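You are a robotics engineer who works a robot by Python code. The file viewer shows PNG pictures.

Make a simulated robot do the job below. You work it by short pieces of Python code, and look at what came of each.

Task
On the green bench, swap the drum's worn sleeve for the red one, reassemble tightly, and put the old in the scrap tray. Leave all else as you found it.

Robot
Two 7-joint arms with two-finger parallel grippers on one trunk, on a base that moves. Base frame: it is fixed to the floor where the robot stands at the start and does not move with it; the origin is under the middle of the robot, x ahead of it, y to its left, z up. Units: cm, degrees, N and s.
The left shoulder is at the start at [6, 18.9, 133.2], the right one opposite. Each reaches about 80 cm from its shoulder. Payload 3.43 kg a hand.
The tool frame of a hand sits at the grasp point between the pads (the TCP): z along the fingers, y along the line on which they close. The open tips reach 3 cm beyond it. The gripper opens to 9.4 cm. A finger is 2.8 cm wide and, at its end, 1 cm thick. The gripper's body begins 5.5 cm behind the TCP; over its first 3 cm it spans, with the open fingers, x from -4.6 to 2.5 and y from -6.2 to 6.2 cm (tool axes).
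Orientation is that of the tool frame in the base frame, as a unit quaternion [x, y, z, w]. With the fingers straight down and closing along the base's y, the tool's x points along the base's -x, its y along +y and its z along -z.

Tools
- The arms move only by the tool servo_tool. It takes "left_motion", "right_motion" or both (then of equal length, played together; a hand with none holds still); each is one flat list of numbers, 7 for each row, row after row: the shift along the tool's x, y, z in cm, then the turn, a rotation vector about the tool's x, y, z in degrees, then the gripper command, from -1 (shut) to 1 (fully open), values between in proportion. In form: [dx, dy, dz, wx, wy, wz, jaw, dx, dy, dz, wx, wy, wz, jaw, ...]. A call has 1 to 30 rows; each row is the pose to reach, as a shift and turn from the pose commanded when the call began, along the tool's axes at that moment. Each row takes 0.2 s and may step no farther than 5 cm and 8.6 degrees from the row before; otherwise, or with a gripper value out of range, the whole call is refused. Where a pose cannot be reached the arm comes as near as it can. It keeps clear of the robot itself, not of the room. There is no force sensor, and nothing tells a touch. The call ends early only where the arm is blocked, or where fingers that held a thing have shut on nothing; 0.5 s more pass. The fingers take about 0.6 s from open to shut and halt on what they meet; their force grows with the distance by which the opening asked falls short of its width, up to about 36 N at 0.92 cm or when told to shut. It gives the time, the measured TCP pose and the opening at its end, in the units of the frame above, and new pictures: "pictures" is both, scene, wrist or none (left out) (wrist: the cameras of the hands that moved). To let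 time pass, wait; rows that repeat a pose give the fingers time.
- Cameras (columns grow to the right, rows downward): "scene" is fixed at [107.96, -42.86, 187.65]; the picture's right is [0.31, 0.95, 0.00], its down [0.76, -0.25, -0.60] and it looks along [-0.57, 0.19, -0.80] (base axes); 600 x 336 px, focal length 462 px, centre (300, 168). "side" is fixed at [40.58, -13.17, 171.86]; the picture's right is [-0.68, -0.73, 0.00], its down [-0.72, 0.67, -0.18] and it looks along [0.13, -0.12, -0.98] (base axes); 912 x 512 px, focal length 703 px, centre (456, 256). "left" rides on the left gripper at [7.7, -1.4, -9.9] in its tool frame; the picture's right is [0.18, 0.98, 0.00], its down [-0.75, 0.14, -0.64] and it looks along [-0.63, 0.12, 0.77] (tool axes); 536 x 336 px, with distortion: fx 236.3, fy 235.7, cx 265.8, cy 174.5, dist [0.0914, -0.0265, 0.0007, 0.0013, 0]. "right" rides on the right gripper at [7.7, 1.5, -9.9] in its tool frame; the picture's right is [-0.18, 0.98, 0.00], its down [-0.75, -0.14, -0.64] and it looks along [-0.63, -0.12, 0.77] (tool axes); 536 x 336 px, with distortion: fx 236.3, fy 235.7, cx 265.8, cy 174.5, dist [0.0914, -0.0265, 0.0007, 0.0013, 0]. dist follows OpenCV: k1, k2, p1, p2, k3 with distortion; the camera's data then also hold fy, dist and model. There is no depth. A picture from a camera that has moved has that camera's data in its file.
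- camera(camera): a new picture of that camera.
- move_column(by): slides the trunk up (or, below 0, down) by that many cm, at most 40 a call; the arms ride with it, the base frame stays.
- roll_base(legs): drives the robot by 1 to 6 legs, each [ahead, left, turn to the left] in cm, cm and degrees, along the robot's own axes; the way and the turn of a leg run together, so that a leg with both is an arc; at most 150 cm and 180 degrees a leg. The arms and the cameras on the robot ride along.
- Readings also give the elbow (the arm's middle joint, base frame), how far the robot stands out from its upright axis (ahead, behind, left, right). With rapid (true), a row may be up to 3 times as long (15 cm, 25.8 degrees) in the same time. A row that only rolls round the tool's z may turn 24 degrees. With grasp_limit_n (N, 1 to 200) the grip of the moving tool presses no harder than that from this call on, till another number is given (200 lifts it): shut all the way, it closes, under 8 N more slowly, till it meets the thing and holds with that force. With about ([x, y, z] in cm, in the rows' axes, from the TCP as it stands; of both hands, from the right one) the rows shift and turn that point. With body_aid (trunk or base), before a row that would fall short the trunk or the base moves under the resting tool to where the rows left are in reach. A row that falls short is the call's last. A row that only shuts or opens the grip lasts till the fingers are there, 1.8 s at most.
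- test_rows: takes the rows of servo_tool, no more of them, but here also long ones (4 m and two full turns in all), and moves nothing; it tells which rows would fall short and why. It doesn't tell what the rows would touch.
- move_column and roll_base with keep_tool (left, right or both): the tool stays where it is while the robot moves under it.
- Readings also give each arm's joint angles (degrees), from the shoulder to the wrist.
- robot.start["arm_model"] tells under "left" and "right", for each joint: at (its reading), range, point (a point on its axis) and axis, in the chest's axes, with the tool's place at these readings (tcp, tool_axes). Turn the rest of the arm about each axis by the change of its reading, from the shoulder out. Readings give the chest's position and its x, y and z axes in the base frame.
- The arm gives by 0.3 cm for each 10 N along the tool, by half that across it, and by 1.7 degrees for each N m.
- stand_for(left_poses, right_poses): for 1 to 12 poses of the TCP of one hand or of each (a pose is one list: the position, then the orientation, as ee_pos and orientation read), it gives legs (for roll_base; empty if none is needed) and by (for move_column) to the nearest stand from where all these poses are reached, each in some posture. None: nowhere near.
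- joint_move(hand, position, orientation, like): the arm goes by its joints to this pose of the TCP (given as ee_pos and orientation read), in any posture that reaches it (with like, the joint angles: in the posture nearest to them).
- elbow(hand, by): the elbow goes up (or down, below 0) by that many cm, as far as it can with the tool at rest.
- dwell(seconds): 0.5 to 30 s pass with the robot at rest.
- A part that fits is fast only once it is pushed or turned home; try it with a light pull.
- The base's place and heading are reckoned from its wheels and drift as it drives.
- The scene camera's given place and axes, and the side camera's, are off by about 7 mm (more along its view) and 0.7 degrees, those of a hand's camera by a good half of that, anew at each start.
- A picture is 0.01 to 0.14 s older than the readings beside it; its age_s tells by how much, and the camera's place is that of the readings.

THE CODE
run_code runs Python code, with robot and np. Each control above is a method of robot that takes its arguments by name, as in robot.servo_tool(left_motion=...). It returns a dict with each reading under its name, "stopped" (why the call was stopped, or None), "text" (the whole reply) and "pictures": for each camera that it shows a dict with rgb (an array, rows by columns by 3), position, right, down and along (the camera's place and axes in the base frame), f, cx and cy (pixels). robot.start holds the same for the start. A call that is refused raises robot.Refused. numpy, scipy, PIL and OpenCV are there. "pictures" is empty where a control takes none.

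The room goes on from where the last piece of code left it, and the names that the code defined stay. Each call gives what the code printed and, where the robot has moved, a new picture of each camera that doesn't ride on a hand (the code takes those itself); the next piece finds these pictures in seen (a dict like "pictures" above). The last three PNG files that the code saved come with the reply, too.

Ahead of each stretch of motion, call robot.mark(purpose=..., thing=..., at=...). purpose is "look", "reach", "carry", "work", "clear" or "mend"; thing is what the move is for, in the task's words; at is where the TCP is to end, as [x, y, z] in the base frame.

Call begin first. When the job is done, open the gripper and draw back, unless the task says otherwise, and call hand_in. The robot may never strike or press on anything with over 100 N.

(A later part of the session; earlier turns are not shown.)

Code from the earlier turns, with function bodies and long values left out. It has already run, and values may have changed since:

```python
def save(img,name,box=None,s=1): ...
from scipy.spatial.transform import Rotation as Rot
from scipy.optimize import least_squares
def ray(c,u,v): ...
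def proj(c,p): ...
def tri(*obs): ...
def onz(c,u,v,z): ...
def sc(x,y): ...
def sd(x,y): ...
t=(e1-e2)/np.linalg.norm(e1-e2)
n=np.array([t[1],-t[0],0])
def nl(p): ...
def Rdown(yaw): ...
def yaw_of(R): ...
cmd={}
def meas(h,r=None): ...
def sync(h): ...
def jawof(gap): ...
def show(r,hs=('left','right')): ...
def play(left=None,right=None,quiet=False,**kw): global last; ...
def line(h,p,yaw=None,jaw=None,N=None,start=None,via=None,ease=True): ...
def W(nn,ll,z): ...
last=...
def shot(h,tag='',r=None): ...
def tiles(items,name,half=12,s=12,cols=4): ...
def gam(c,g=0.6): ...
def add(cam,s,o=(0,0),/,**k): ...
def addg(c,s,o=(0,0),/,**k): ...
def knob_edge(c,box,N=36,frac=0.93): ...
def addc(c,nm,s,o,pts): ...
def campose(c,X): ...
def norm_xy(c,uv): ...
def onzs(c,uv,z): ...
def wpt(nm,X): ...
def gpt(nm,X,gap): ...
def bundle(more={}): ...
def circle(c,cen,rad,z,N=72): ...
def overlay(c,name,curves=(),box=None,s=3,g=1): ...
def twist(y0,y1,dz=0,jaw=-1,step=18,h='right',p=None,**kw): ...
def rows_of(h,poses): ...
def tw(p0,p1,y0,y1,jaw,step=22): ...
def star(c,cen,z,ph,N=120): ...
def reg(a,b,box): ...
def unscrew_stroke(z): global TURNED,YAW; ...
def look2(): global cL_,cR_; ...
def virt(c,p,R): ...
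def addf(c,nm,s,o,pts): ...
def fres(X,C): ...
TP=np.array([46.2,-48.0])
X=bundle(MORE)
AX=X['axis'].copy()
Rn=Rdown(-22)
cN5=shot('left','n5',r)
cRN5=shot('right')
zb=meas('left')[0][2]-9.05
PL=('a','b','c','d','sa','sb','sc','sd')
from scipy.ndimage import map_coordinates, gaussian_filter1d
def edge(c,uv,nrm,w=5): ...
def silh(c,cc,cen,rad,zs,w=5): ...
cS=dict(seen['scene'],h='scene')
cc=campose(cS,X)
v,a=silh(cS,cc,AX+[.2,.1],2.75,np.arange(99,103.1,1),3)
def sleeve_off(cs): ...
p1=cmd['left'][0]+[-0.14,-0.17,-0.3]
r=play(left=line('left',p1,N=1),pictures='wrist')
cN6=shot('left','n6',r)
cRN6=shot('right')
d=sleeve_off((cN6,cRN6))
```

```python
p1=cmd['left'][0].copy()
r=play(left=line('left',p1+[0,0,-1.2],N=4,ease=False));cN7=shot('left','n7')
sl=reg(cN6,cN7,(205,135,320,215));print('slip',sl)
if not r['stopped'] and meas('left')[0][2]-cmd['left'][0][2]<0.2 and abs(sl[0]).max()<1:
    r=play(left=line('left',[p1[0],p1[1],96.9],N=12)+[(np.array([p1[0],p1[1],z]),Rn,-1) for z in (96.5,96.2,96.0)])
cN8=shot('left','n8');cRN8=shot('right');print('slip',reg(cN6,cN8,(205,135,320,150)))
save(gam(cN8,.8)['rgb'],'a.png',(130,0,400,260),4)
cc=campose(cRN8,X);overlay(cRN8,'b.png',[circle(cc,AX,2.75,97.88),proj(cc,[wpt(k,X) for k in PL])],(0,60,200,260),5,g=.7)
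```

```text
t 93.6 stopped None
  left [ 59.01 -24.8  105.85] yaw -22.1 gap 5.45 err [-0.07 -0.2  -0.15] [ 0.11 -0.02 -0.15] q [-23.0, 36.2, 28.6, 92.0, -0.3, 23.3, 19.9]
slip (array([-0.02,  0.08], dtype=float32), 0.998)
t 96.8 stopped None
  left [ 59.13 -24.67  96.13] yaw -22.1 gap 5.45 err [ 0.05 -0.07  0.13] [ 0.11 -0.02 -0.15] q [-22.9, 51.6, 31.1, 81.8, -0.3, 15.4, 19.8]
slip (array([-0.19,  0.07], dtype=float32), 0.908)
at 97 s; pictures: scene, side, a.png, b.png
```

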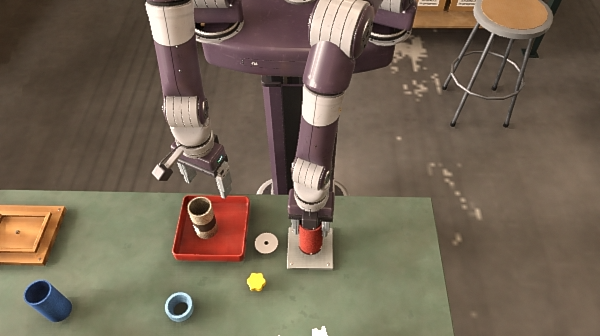

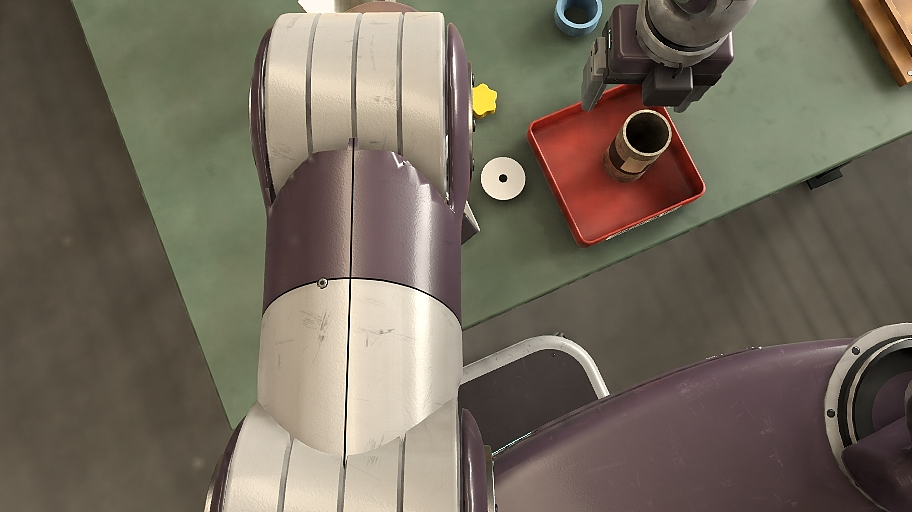

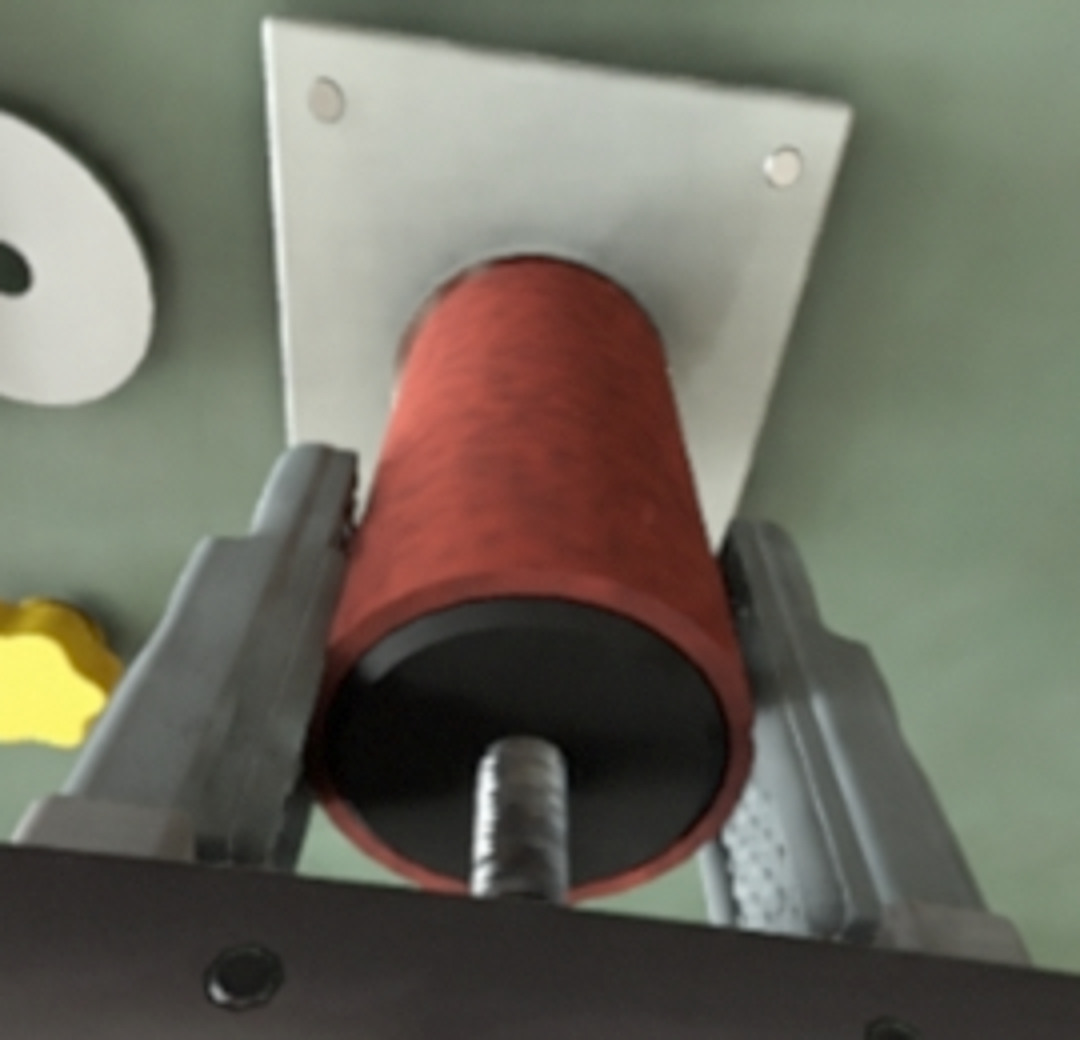

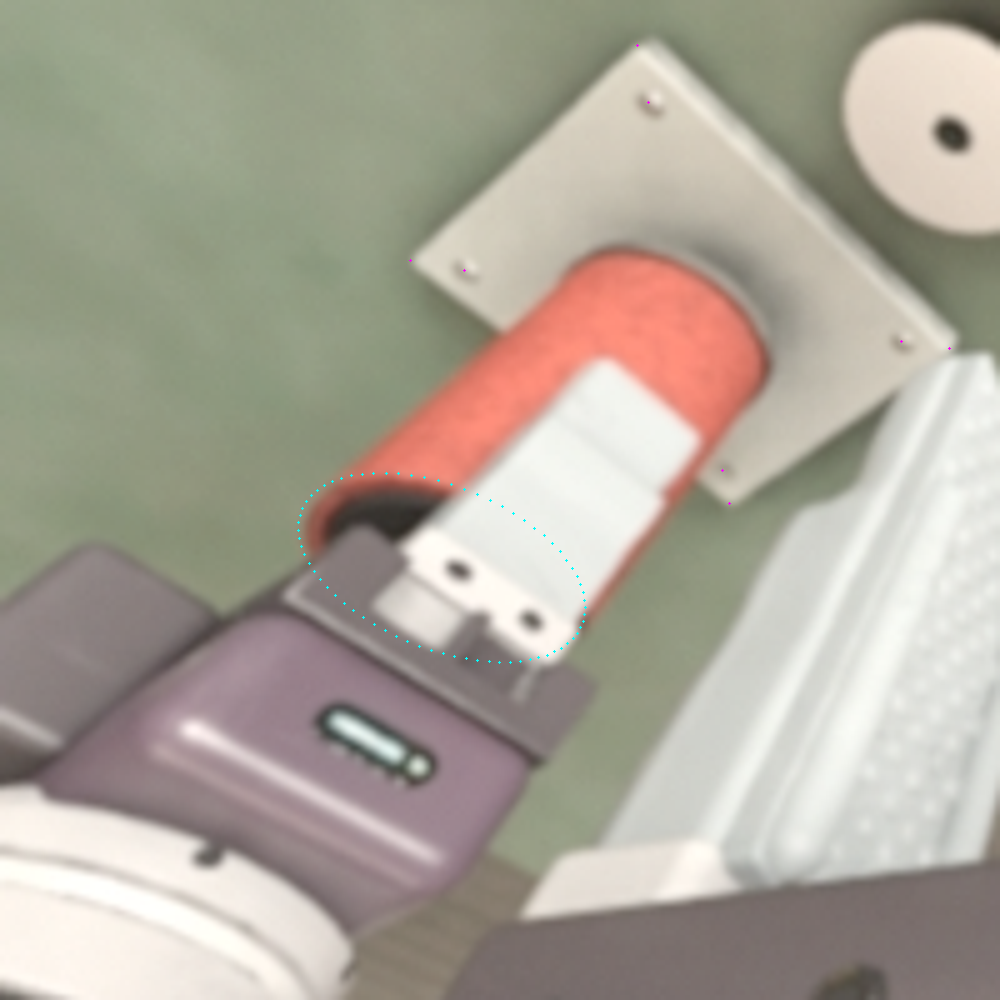

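```python
AM=robot.start['arm_model']
def fk(h,q,r=None,pts=False):
    r=r or last;m=AM[h];Rm=np.eye(3);tt=np.zeros(3);P_=[]
    for i in range(7):
        a=np.array(m['axis'][i]);a=a/np.linalg.norm(a);p=np.array(m['point'][i])
        P_.append(Rm@p+tt)
        Q=Rot.from_rotvec(a*np.radians(q[i]-m['at'][i])).as_matrix()
        tt=tt+Rm@(p-Q@p);Rm=Rm@Q
    C=np.array(r['chest axes']).T;c0=np.array(r['chest position'])
    pos=c0+C@(Rm@np.array(m['tcp'])+tt);R=Rot.from_matrix(C@Rm@np.array(m['tool_axes']).T)
    if pts: return pos,R,[c0+C@p for p in P_]
    return pos,R
for h in('left','right'):
    p,R=fk(h,last[h+'_joint angles']);print(p-meas(h)[0],(R*meas(h)[1].inv()).as_rotvec(degrees=True))
def ik(h,p,R,q0):
    rg=np.array(AM[h]['range']);q0=np.clip(np.array(q0,float),rg[:,0]+3,rg[:,1]-3)
    def f(q):
        a,b=fk(h,q);return np.r_[a-p,(b*R.inv()).as_rotvec(degrees=True)*.3,(q-q0)*.002,(q[2]-30)*.01]
    s=least_squares(f,q0,bounds=(rg[:,0]+2,rg[:,1]-2));return s.x,float(np.linalg.norm(s.fun[:6]))
def frame(z,x):
    z=np.array(z,float);z/=np.linalg.norm(z);x=np.array(x,float);x=x-z*(x@z);x/=np.linalg.norm(x)
    return Rot.from_matrix(np.c_[x,np.cross(z,x),z])
up=np.array([0,0,1.])
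WH=X['WH'].copy()
qR,e=ik('right',np.array([*WH[:2],87.45]),Rdown(80),last['right_joint angles']);print('pick',qR,e)
for H in (W(66,-9,110),W(70,-9,110)):
  for nm,xx in (('up',up),('n',n),('-n',-n),('down',-up)):
    print(H,nm,'R',*ik('right',H-2.1*t,frame(t,xx),[0,60,30,70,90,-90,0]),*ik('right',H-2.1*t,frame(t,xx),[0,60,30,70,-90,-90,0]))
    print(H,nm,'L',*ik('left',H+2.1*t,frame(-t,xx),[0,60,30,70,90,-90,0]),*ik('left',H+2.1*t,frame(-t,xx),[0,60,30,70,-90,-90,0]))
```

```text
[-0.2   0.09  0.33] [-0.18 -0.12 -0.  ]
[-0.09  0.18  0.34] [-0.19 -0.05  0.06]
pick [-18.03  67.42  30.43  73.39   0.57   8.76 -81.3 ] 0.007062409330508698
[ 59.22 -30.5  110.  ] up R [-1.18  7.34 93.   51.97 91.39 53.   27.82] 11.082198407268478 [   8.37   63.62   31.63   73.32  -97.49  -91.57 -168.63] 0.003137962721682003
[ 59.22 -30.5  110.  ] up L [   2.71   63.65   31.64   72.87  -93.36  -90.66 -168.13] 0.0029864907554965734 [   2.71   63.66   31.62   72.87  -93.37  -90.66 -168.13] 0.0031805781504637993
[ 59.22 -30.5  110.  ] n R [  8.37  63.96  30.9   73.88 -97.48 -91.55 -78.8 ] 0.0022752217311729885 [  8.37  63.98  30.86  73.9  -97.49 -91.55 -78.81] 0.0014674339334691693
[ 59.22 -30.5  110.  ] n L [ -4.67  69.13 -23.97 124.16  92.88  53.   101.02] 10.905531117899999 [  2.71  64.01  30.85  73.46 -93.37 -90.65 -78.3 ] 0.0014887700650583293
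[ 59.22 -30.5  110.  ] -n R [  8.37  64.62  29.43  75.03 -97.49 -91.5  100.84] 0.003742055562580814 [  8.37  64.64  29.4   75.05 -97.5  -91.5  100.84] 0.001881656895336882
[ 59.22 -30.5  110.  ] -n L [ -26.62  110.71  -24.      4.    162.   -113.    170.  ] 35.92618573383816 [  2.71  64.69  29.38  74.6  -93.37 -90.62 101.34] 0.001892757122901509
[ 59.22 -30.5  110.  ] down R [  8.37  64.31  30.15  74.46 -97.49 -91.52  11.01] 0.0026067761912031214 [  8.37  64.32  30.12  74.48 -97.5  -91.52  11.01] 0.00023565549207868
[ 59.22 -30.5  110.  ] down L [-34.2  111.31 -24.     4.   162.   -90.29 133.72] 35.196359779722414 [  2.71  64.36  30.1   74.03 -93.37 -90.64  11.52] 0.00020847721784416457
[ 62.99 -31.84 110.  ] up R [-1.18 14.42 93.   39.56 91.33 53.   33.14] 11.064610310245065 [   7.65   66.96   31.33   61.45  -96.49  -92.45 -159.84] 0.002914255730659375
[ 62.99 -31.84 110.  ] up L [   2.38   67.08   31.35   60.8   -92.92  -91.06 -159.22] 0.0028627512078920644 [   2.38   67.09   31.32   60.82  -92.93  -91.06 -159.22] 0.002954060409034075
[ 62.99 -31.84 110.  ] n R [  7.65  67.28  30.58  62.07 -96.48 -92.43 -70.02] 0.002258489992199307 [  7.65  67.3   30.51  62.12 -96.49 -92.43 -70.04] 0.0011974957596468648
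[ 62.99 -31.84 110.  ] n L [ -6.17  17.52  93.    34.93  93.66  53.   124.75] 10.421555693724061 [  2.38  67.43  30.49  61.51 -92.93 -91.05 -69.42] 0.001208759197072742
[ 62.99 -31.84 110.  ] -n R [  7.65  67.9   29.02  63.4  -96.5  -92.38 109.57] 0.004047367756752838 [  7.65  67.93  28.95  63.44 -96.51 -92.38 109.56] 0.0023066550149679122
[ 62.99 -31.84 110.  ] -n L [ -25.65  109.76  -24.      4.    162.   -108.98  170.  ] 35.0788039093086 [  2.39  68.07  28.92  62.82 -92.93 -91.02 110.18] 0.0023404790205084325
[ 62.99 -31.84 110.  ] down R [  7.65  67.6   29.78  62.75 -96.49 -92.41  19.77] 0.002783947160247957 [  7.65  67.63  29.72  62.79 -96.5  -92.41  19.76] 0.000624813479883878
[ 62.99 -31.84 110.  ] down L [-32.71 112.05 -24.     4.   162.   -79.84 142.14] 33.74703035421863 [  2.38  67.76  29.69  62.17 -92.93 -91.04  20.38] 0.0006273515208369006
at 97 s; pictures: none, as the robot has not moved
```

```python
HH=W(66,-10,110.5)
RHR=frame(t,-up);RHL=frame(-t,-n)
def hull(h):
    sy=-1 if h=='left' else 1
    g=[[x,y,z] for x in(-1.4,1.4) for y in(-6,-4,4,6) for z in(3,0,-3)]+[[x,y,z] for x in(-4.6,0,2.5) for y in(-6.2,-3,0,3,6.2) for z in(-5.5,-8,-11)]
    g+=[[x,y+1.5*sy,z] for x in(6,10.5) for y in(-2,2) for z in(-8.5,-13)]+[[5*np.cos(a),5*np.sin(a),z] for a in np.arange(0,6.3,.8) for z in(-14,-19,-24)]
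    return np.array(g,float)
def clear(h,p,R):
    g=p+R.apply(hull(h))
    def cyl(c,rad,top): return np.hypot(np.maximum(np.hypot(*(g[:,:2]-c).T)-rad,0),np.maximum(g[:,2]-top,0)).min()
    return round(min(cyl(AX,2.8,98),cyl(AX,.5,100.4)),1),round(cyl(TP,2.8,95.3),1),round(g[:,2].min(),1)
def jpath(h,qa,qb):
    for s in np.linspace(0,1,9):
        p,R=fk(h,qa+(qb-qa)*s);print(' ',nl(p),nl(R.apply([0,0,1])),*clear(h,p,R))
qa,_=ik('left',np.array([*AX,106])+4*t,Rdown(-22),last['left_joint angles']);qLpre,e=ik('left',HH+14*t,RHL,[3,65,29,75,-93,-91,101]);print(qa,qLpre,e);jpath('left',qa,qLpre)
qa,_=ik('right',W(64,-17,102),Rdown(80),last['right_joint angles']);qRH,e=ik('right',HH-2.1*t,RHR,[8,64,30,74,-97,-92,11]);print(qa,qRH,e);jpath('right',qa,qRH)
for yw in (70,80,90,100): print(yw,clear('right',np.array([*WH[:2],87.45]),Rdown(yw)))
print(nl(WH),nl(np.array([*AX,0])))
```

```text
[-17.4   34.73  29.96  93.62  -0.11  21.73  14.27] [  18.18   65.1    29.75   68.98 -108.21  -95.13  105.37] 0.00034497106967700057
  [ 63.89   0.37 106.  ] [-0.  0. -1.] 2.7 22.9 103.0
  [ 70.38   2.58 104.79] [ 0.24 -0.02 -0.97] 4.8 26.2 101.4
  [ 75.58   3.47 104.53] [ 0.44 -0.12 -0.89] 8.5 29.3 100.5
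  [ 78.95   3.25 104.89] [ 0.57 -0.28 -0.78] 7.7 30.8 100.0
  [ 80.15   2.38 105.6 ] [ 0.6  -0.47 -0.64] 8.0 31.2 99.9
  [ 79.11   1.45 106.52] [ 0.55 -0.67 -0.5 ] 8.9 31.0 100.2
  [ 76.05   1.09 107.61] [ 0.41 -0.84 -0.35] 10.3 30.8 100.9
  [ 71.45   1.83 108.91] [ 0.22 -0.96 -0.18] 7.4 30.3 102.3
  [ 66.    4.  110.5] [ 0. -1. -0.] 5.9 29.9 104.3
[-13.96  40.69  30.58  92.58   0.27  16.16 -85.07] [  9.84  63.53  30.02  75.   -98.93 -91.86  11.35] 3.4036005796606695e-05
  [ 64. -17. 102.] [-0.  0. -1.] 9.2 8.6 99.0
  [ 69.39 -18.1  101.1 ] [ 0.22  0.03 -0.97] 10.8 8.2 96.8
  [ 73.77 -17.82 101.08] [ 0.4   0.14 -0.9 ] 10.0 11.2 95.7
  [ 76.65 -16.47 101.73] [ 0.52  0.3  -0.8 ] 10.0 12.0 95.7
  [ 77.72 -14.52 102.88] [ 0.55  0.49 -0.67] 9.9 12.0 96.8
  [ 76.9  -12.55 104.39] [ 0.51  0.69 -0.52] 8.0 10.6 98.7
  [ 74.37 -11.18 106.19] [ 0.38  0.85 -0.36] 6.2 9.1 99.0
  [ 70.54 -10.92 108.24] [ 0.2   0.96 -0.19] 5.9 7.1 99.0
  [ 66.  -12.1 110.5] [0. 1. 0.] 10.2 5.5 100.0
70 (np.float64(3.4), np.float64(2.2), np.float64(84.4))
80 (np.float64(3.2), np.float64(2.2), np.float64(84.4))
90 (np.float64(2.7), np.float64(3.2), np.float64(84.4))
100 (np.float64(1.8), np.float64(4.7), np.float64(84.4))
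[ 63.34 -14.43  85.55] [63.89 -3.63  0.  ]
at 97 s; pictures: none, as the robot has not moved
```

```python
p0=cmd['left'][0].copy();pe=np.array([*AX,107])+4*t
robot.mark(purpose='clear',thing="the red sleeve",at=[float(x) for x in pe])
rows=[(p0+[0,0,.15],Rn,jawof(6.8)),(p0+[0,0,.2],Rn,jawof(8.2))]
rows+=line('left',pe,N=7,start=rows[-1],via=[p0+[0,0,8],p0+[0,0,10]])
r=play(left=rows)
def jmove(h,p,R,like):
    global last
    r=robot.joint_move(hand=h,position=[float(x) for x in p],orientation=[float(x) for x in R.as_quat()],like=[float(x) for x in like]);last=r
    cmd[h]=(np.array(p,float),R,cmd[h][2]);show(r,(h,))
    if r['stopped']: print(r['text'])
    return r
if not r['stopped']:
    robot.mark(purpose='mend',thing="the fallen washer (left hand readies to take it boss-up)",at=[float(x) for x in HH+14*t])
    r=jmove('left',HH+14*t,RHL,qLpre);print(r['text'])
cL_=shot('left');cR_=shot('right');save(np.vstack([cL_['rgb'],cR_['rgb']]),'a.png',None,2)
```

```text
t 99.0 stopped None
  left [ 60.21 -21.06 107.01] yaw -22.3 gap 8.26 err [-0.14 -0.09  0.01] [ 0.07  0.34 -0.26] q [-17.4, 32.3, 29.9, 95.3, 0.2, 22.5, 13.7]
t 102.1 stopped None
  left [ 63.51 -18.14 110.45] yaw -9.8 gap 8.26 err [-0.04  0.11 -0.05] [ 0.16 -0.03 -0.05] q [18.5, 65.1, 28.9, 70.4, -108.7, -95.0, 104.7]
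time_s: 102.1
left_ee_pos: [63.51, -18.14, 110.45]
left_orientation: [0.12, 0.698, -0.696, -0.12]
left_finger_gap: 8.26
left_joint angles: [18.5, 65.1, 28.9, 70.4, -108.7, -95.0, 104.7]
left_elbow: [59.48, 1.29, 136.06]
right_ee_pos: [48.87, -44.58, 109.04]
right_orientation: [0.93, -0.369, 0.0, 0.0]
right_finger_gap: 7.85
right_joint angles: [-1.0, 22.3, 34.1, 105.6, -0.1, 17.8, -154.5]
right_elbow: [37.72, -40.64, 154.03]
trunk travel left (down, up): [-90.9, 8.1]
robot x, y, heading: [17.74, -14.56, -18.6]
stands out: [49.2, 26.5, 35.6, 25.5]
chest position: [18.26, -14.62, 133.6]
chest axes: [[0.9468, -0.3218, -0.002], [0.3218, 0.9468, -0.0004], [0.002, -0.0002, 1.0]]
at 102 s; pictures: scene, side, a.png
```

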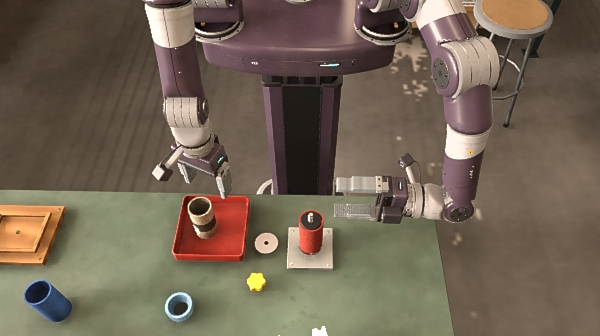

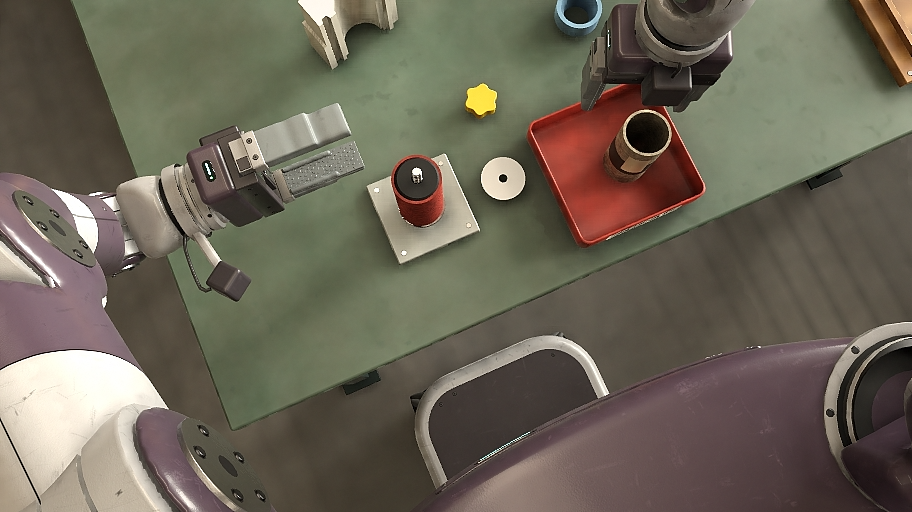

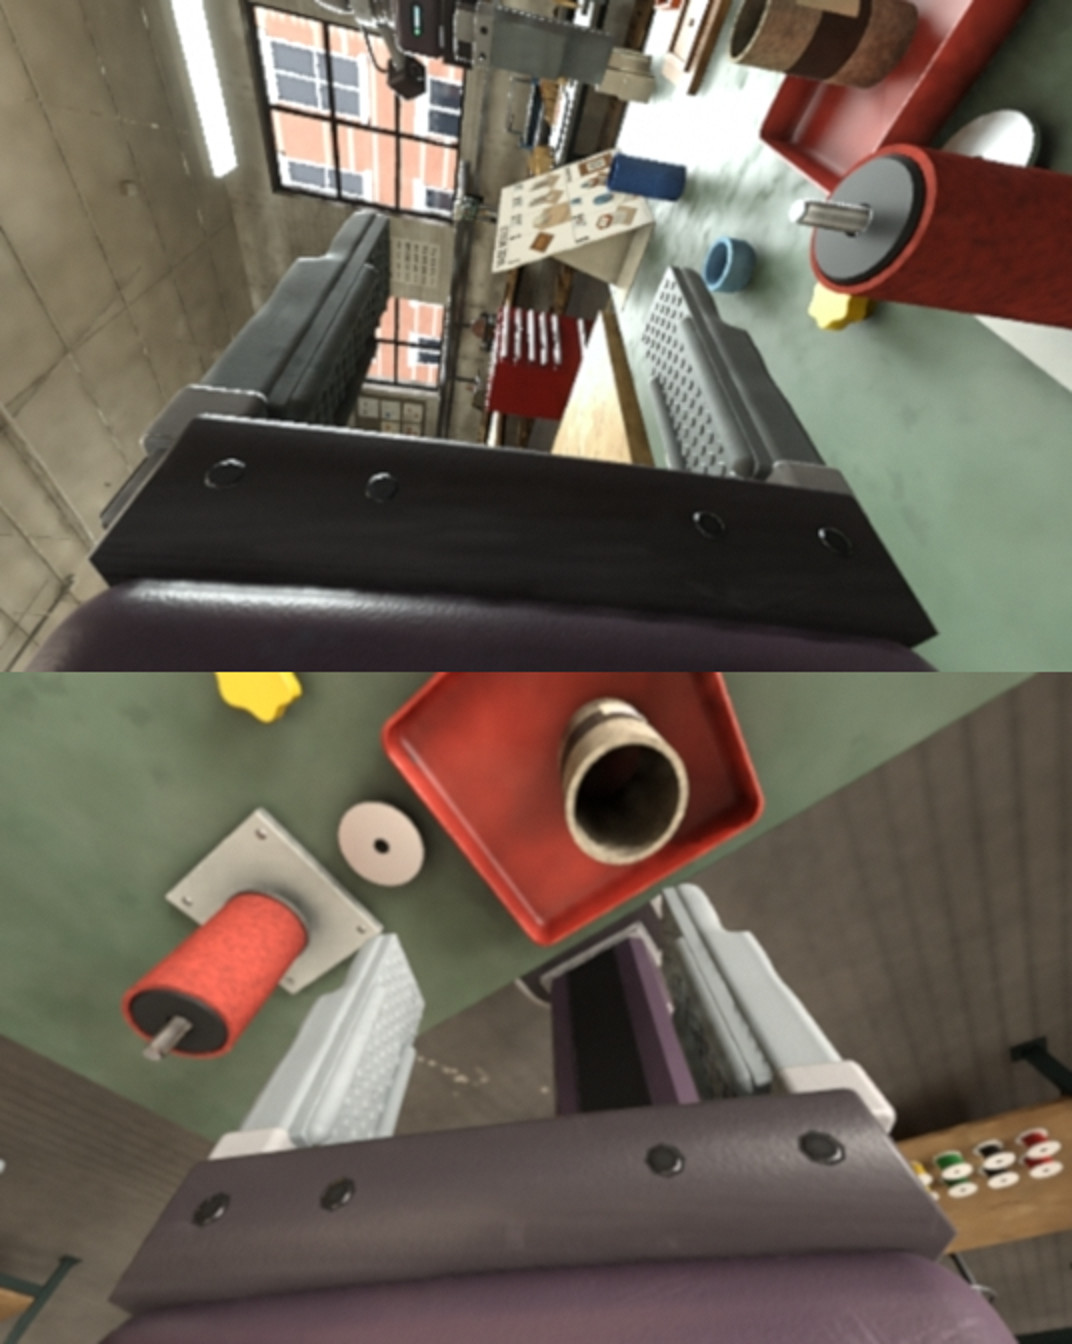

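```python
robot.mark(purpose='mend',thing="the fallen washer (pick it up by the rim)",at=[float(WH[0]),float(WH[1]),87.45])
pw=np.array([WH[0],WH[1],90.0])+[0.05,-0.15,0]
path=line('right',pw,yaw=88,N=14,jaw=jawof(7.4),via=[[pw[0],pw[1],108],[pw[0],pw[1],102]])
print([clear('right',p,R)[:2] for p,R,_ in path][4:])
assert min(min(clear('right',p,R)[:2]) for p,R,_ in path)>2
r=play(right=path);cF1=shot('right','f1')
cc=campose(cF1,X);overlay(cF1,'a.png',[circle(cc,WH,2.82,WH[2]),circle(cc,WH,.53,WH[2],20)],(130,0,400,240),4)
def circ_edges(c,cc,cen,rad,z,angs,w=5):
    out=[]
    for a in np.radians(angs):
        u=np.array([np.cos(a),np.sin(a)]);p=proj(cc,[[*(cen[:2]+rad*u),z],[*(cen[:2]+rad*u+.05*np.array([-u[1],u[0]])),z]]);tg=p[1]-p[0];tg/=np.linalg.norm(tg)
        out.append(edge(c,p[0],[-tg[1],tg[0]],w)[0])
    return np.array(out)
def fit_circ(c,cc,cen,rad,z,angs=range(0,360,10),w=5):
    uv=circ_edges(c,cc,np.array(cen),rad,z,angs,w);p,_=onzs(cc,uv,z)
    s=least_squares(lambda x:(np.hypot(*(p[:,:2]-x[:2]).T)-x[2])*30,[*cen[:2],rad],loss='soft_l1');return s.x,np.sqrt(np.median(s.fun**2))/30
print(fit_circ(cF1,cc,WH,2.82,WH[2]),fit_circ(cF1,cc,WH,.53,WH[2],w=4))
```

```text
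[(np.float64(8.2), np.float64(8.9)), (np.float64(6.8), np.float64(8.4)), (np.float64(5.6), np.float64(8.1)), (np.float64(4.9), np.float64(7.8)), (np.float64(5.0), np.float64(7.8)), (np.float64(5.1), np.float64(8.2)), (np.float64(3.8), np.float64(8.6)), (np.float64(2.9), np.float64(7.4)), (np.float64(2.8), np.float64(5.6)), (np.float64(2.9), np.float64(4.3))]
t 105.2 stopped None
  right [ 55.02 -34.72  89.92] yaw 88.2 gap 7.52 err [ 0.07  0.17 -0.08] [-0.16  0.16  0.22] q [-18.4, 60.4, 34.5, 75.5, -0.5, 9.6, -88.1]
(array([ 54.9 , -34.79,   2.78]), np.float64(0.004814053754300396)) (array([ 54.91, -34.78,   0.51]), np.float64(0.002948943243098764))
at 105 s; pictures: scene, side, a.png
```

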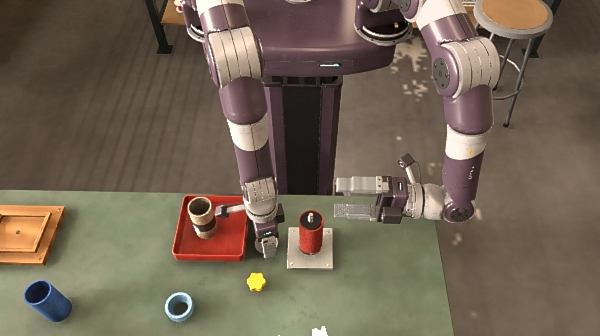

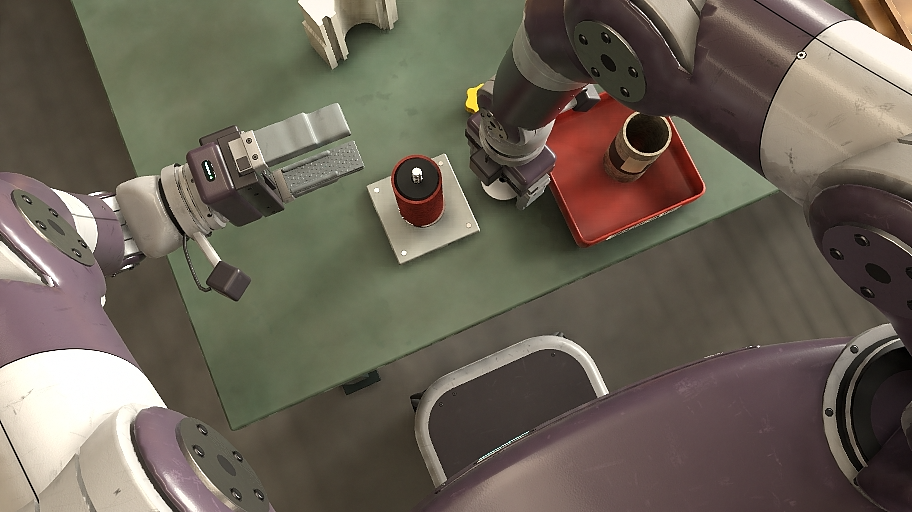

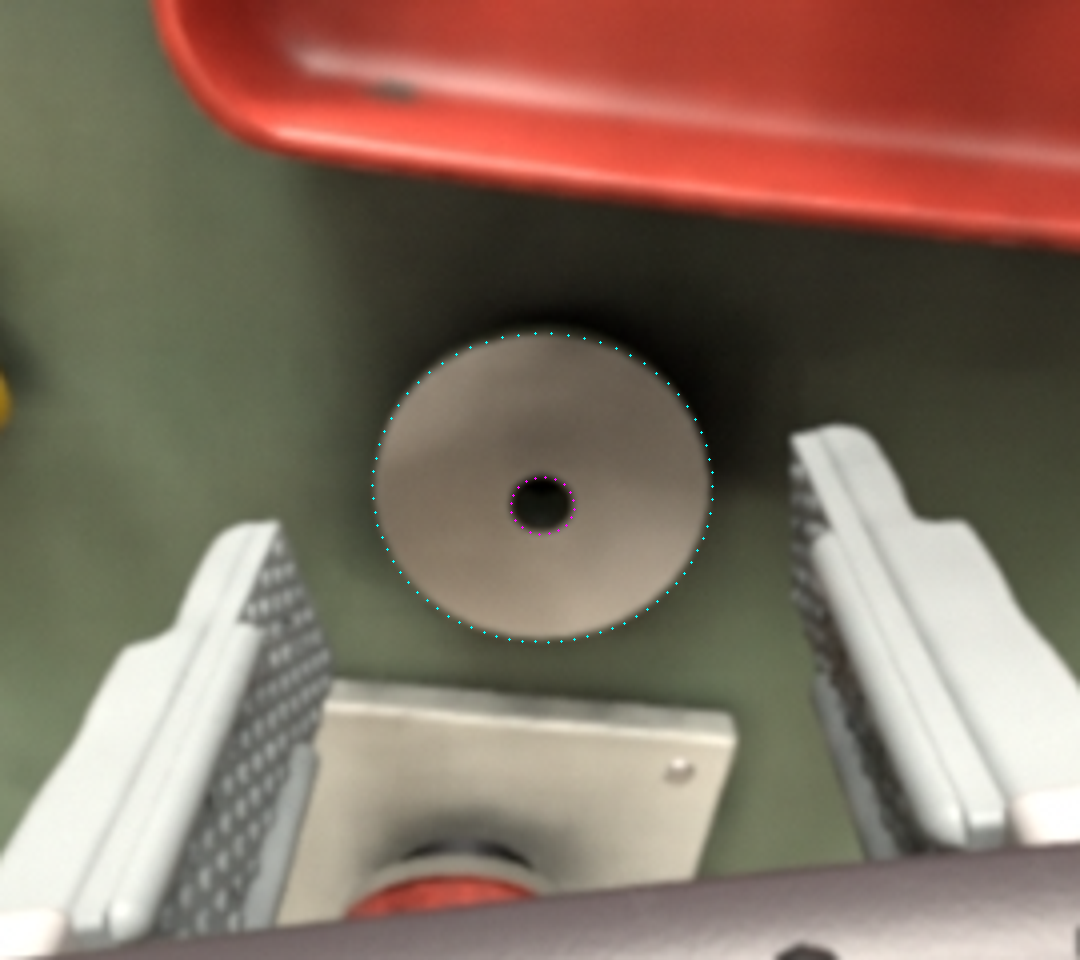

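```python
p1=cmd['right'][0]+[-0.1,-0.05,0];p1[2]=87.42;Rw=Rdown(88)
r=play(right=line('right',p1,N=4,jaw=jawof(6.8))+[(p1,Rw,-1)],grasp_limit_n=28);cF2=shot('right','f2')
if not r['stopped'] and 5.2<r['right_finger_gap']<5.9:
    r=play(right=line('right',W(64,-16,102),N=11,via=[p1+[0,0,8]]))
cF3=shot('right','f3');cL_=shot('left')
save(np.hstack([cF2['rgb'][40:240,170:360],cF3['rgb'][40:240,170:360]]),'a.png',None,4)
save(cL_['rgb'],'b.png',(250,0,500,160),5)
```

```text
t 107.5 stopped None
  right [ 54.9  -34.76  87.45] yaw 88.2 gap 5.35 err [0.05 0.18 0.03] [0.33 0.16 0.22] q [-18.1, 65.4, 33.9, 71.7, 1.3, 8.9, -90.3]
t 110.1 stopped None
  right [ 54.93 -36.48 102.14] yaw 88.2 gap 5.35 err [-0.07 -0.04  0.14] [0.33 0.16 0.22] q [-15.6, 38.5, 33.7, 90.7, 0.7, 17.0, -92.1]
at 110 s; pictures: scene, side, a.png, b.png
```

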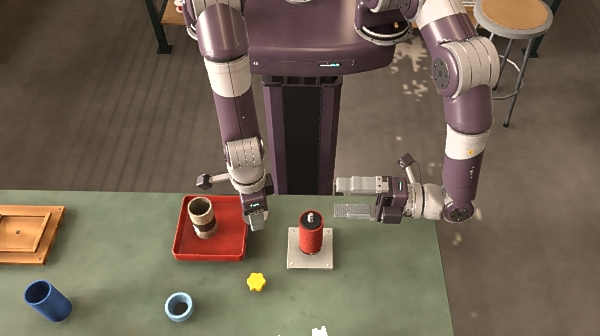

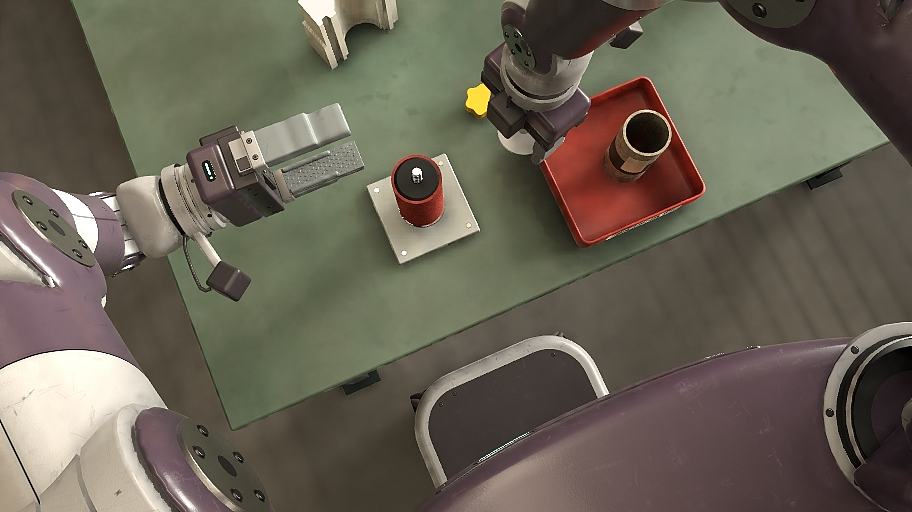

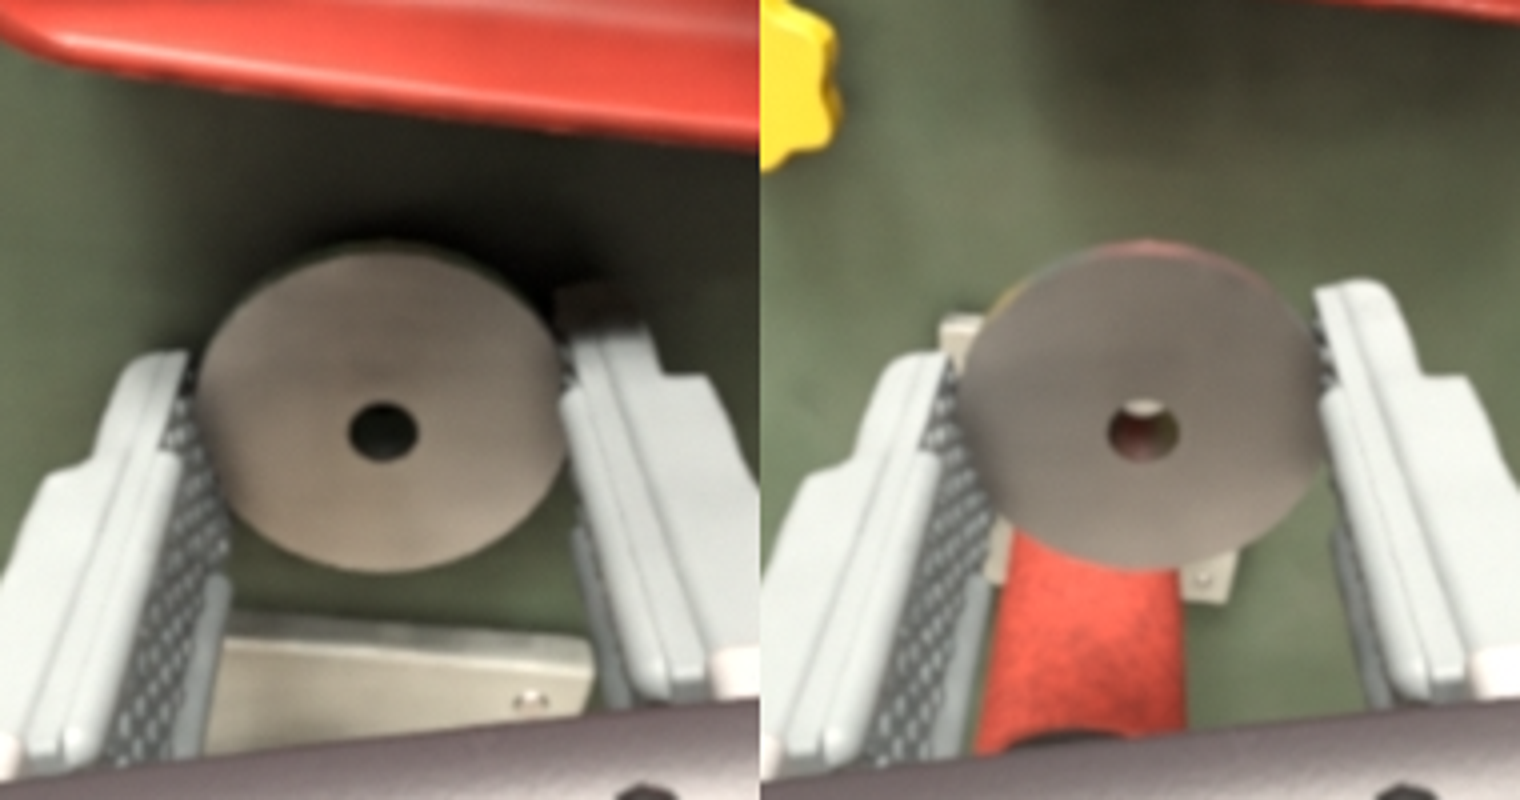

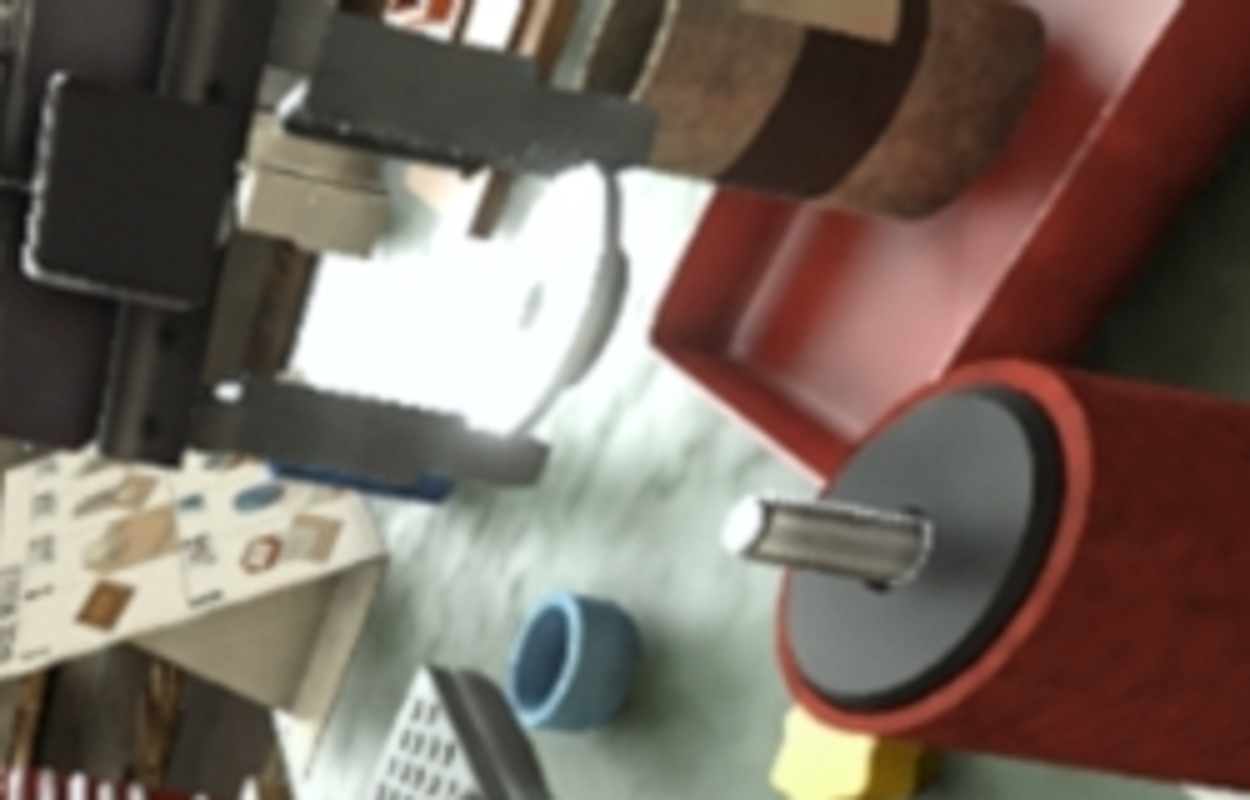

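```python
robot.mark(purpose='mend',thing="the washer (turn it over by passing it to the left hand)",at=[float(x) for x in HH-2.1*t])
r=jmove('right',HH-2.1*t,RHR,qRH)
cH1=shot('right','h1');cHL1=shot('left','h1')
save(np.hstack([cF3['rgb'][40:240,170:360],cH1['rgb'][40:240,170:360]]),'a.png',None,4)
def ring(cc,p,R,rad,z,N=72):
    a=np.linspace(0,2*np.pi,N+1);return proj(cc,p+R.apply(np.c_[rad*np.cos(a),rad*np.sin(a),np.full(N+1,z)]))
cc=campose(cHL1,X);pR,RR=meas('right')
overlay(cHL1,'b.png',[ring(cc,pR,RR,2.8,2.3),ring(cc,pR,RR,1.47,3.3)],(130,0,400,240),4)
```

```text
Traceback (most recent call last):
  File "code53", line 3, in <module>
    r=jmove('right',HH-2.1*t,RHR,qRH)
  File "code50", line 9, in jmove
    r=robot.joint_move(hand=h,position=[float(x) for x in p],orientation=[float(x) for x in R.as_quat()],like=[float(x) for x in like]);last=r
Refused: it found no way there; nothing moved
at 110 s; pictures: scene, side
```

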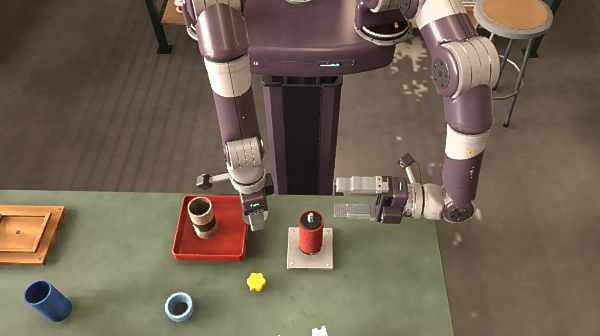

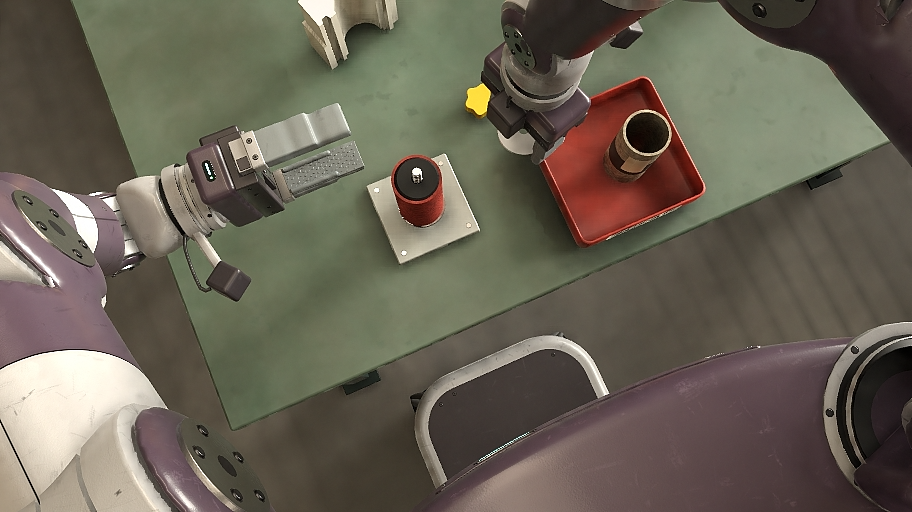

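```python
def sm(s): s=np.clip(s,0,1);return s*s*(3-2*s)
def swing(h,qa,pa,Ra,qb,pb,Rb,N,bulge=np.zeros(3)):
    """from fingers-down (a) to sideways (b); returns N+1 poses and joints"""
    qa=np.array(qa,float);qb=np.array(qb,float);out=[];Q=[]
    ea=pa-fk(h,qa)[0];eb=pb-fk(h,qb)[0];ra=(Ra*fk(h,qa)[1].inv()).as_rotvec();rb=(Rb*fk(h,qb)[1].inv()).as_rotvec()
    for i in range(N+1):
        s=i/N;s=.6*s+.4*sm(s);q=qa+(qb-qa)*s
        u=np.clip((s-0.27)/0.73,0,1);u=.4*u+.6*sm(u)
        q[4]=qa[4]*(1-sm(s/.1))+qb[4]*u;q[6]=qa[6]+(qb[6]-qa[6])*u
        p=pa+(pb-pa)*s+bulge*np.sin(np.pi*s);e=ea*(1-s)+eb*s
        x=least_squares(lambda x:np.r_[fk(h,np.r_[x,q[4:]])[0]+e-p,(x[2]-q[2])*.05],q[:4]).x;q[:4]=x
        out.append((p,Rot.from_rotvec(ra*(1-s)+rb*s)*fk(h,q)[1]));Q.append(q)
    return out,np.array(Q)
sw,Q=swing('right',last['right_joint angles'],*cmd['right'][:2],qRH,HH-2.1*t,RHR,28,bulge=9*n+2*up-1.5*t)
for i in range(1,29,2): print(Q[i],nl(sw[i][0]),*clear('right',*sw[i]),round(np.degrees((sw[i][1]*sw[i-1][1].inv()).magnitude()),1))
pathH=[(p,R,-1) for p,R in sw[1:]]
print(robot.test_rows(right_motion=rows_of('right',pathH))['text'])
```

```text
[-15.3   37.83  33.62  91.53   0.61  14.5  -92.1 ] [ 64.69 -16.02 102.34] 8.1 8.8 99.1 2.4
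[-14.66  36.53  33.42  93.28   0.09   8.61 -92.1 ] [ 66.31 -16.06 103.13] 9.2 9.1 99.3 2.9
[-13.93  35.47  33.18  95.05   0.     1.67 -92.1 ] [ 68.14 -16.09 104.05] 9.5 9.9 99.6 3.3
[-13.28  34.84  32.92  96.78   0.    -6.13 -92.1 ] [ 70.   -16.1  105.04] 9.9 11.1 100.0 3.5
[-12.66  34.72  32.63  98.5   -1.23 -14.6  -90.81] [ 71.7  -16.05 106.05] 10.2 12.7 100.5 3.6
[-11.    35.13  32.33 100.23  -8.73 -23.54 -82.97] [ 73.03 -15.93 107.01] 10.5 14.4 101.0 3.9
[ -7.98  36.16  32.02 101.64 -19.85 -32.77 -71.34] [ 73.83 -15.7  107.87] 10.5 15.2 101.5 4.9
[ -3.69  38.03  31.7  102.02 -33.46 -42.09 -57.11] [ 74.   -15.37 108.6 ] 10.0 14.4 102.1 6.2
[  1.16  41.    31.39 100.64 -48.16 -51.32 -41.74] [ 73.54 -14.93 109.18] 9.6 12.4 103.0 7.2
[  5.55  45.05  31.09  97.2  -62.5  -60.26 -26.74] [ 72.54 -14.42 109.61] 9.2 10.5 103.9 7.5
[  8.65  49.73  30.8   92.05 -75.25 -68.73 -13.42] [ 71.15 -13.86 109.93] 8.6 8.9 102.3 7.1
[ 10.2   54.38  30.54  86.18 -85.52 -76.53  -2.68] [ 69.57 -13.29 110.16] 8.5 7.4 101.3 6.3
[ 10.51  58.54  30.3   80.74 -92.91 -83.47   5.05] [ 68.   -12.76 110.32] 9.2 6.4 100.7 5.1
[ 10.13  62.05  30.1   76.53 -97.52 -89.37   9.87] [ 66.6  -12.3  110.45] 9.9 5.7 100.2 3.9
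every row is in reach
at 110 s; pictures: scene, side
```

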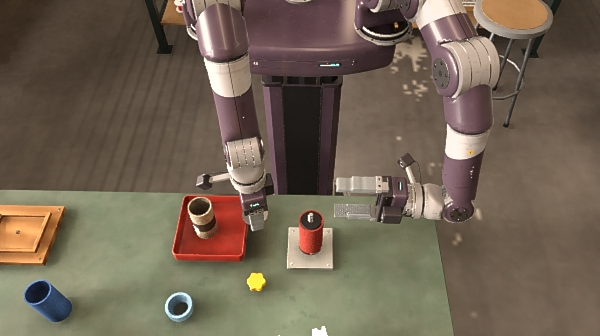

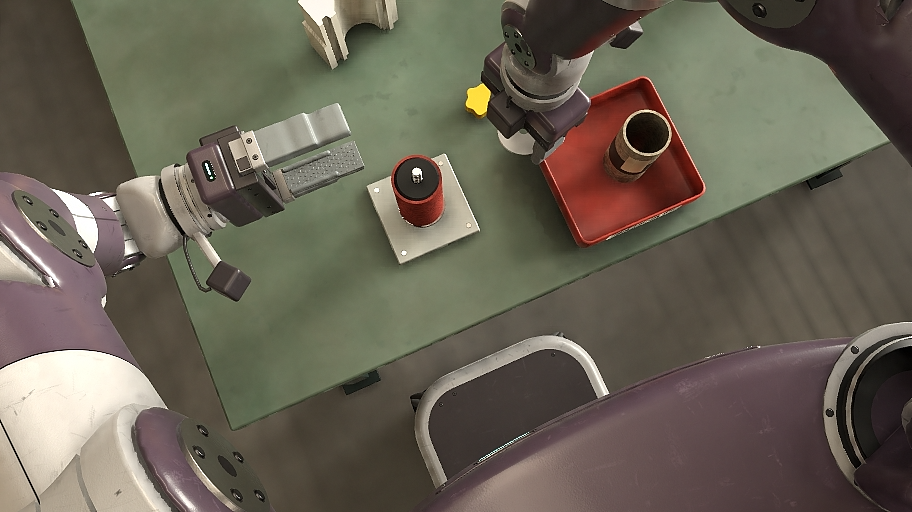

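```python
r=play(right=pathH)
cH1=shot('right','h1');cHL1=shot('left','h1')
save(np.hstack([cF3['rgb'][40:240,170:360],cH1['rgb'][40:240,170:360]]),'a.png',None,4)
def ring(cc,p,R,rad,z,N=72):
    a=np.linspace(0,2*np.pi,N+1);return proj(cc,p+R.apply(np.c_[rad*np.cos(a),rad*np.sin(a),np.full(N+1,z)]))
cc=campose(cHL1,X);pR,RR=meas('right')
overlay(cHL1,'b.png',[ring(cc,pR,RR,2.8,2.3),ring(cc,pR,RR,1.47,3.3)],(160,0,380,180),6,g=.7)
show(r)
```

```text
t 116.1 stopped None
  right [ 58.09 -33.43 110.44] yaw 70.7 gap 5.35 err [-0.09 -0.   -0.06] [-0.01  0.29  0.2 ] q [9.8, 64.4, 26.8, 78.8, -99.0, -91.5, 9.9]
t 116.1 stopped None
  left [ 63.52 -18.16 110.45] yaw -9.8 gap 8.26 err [-0.03  0.09 -0.05] [ 0.16 -0.03 -0.05] q [18.5, 65.0, 29.0, 70.6, -108.7, -95.0, 104.6]
  right [ 58.09 -33.43 110.44] yaw 70.7 gap 5.35 err [-0.09 -0.   -0.06] [-0.01  0.29  0.2 ] q [9.8, 64.4, 26.8, 78.8, -99.0, -91.5, 9.9]
at 116 s; pictures: scene, side, a.png, b.png
```

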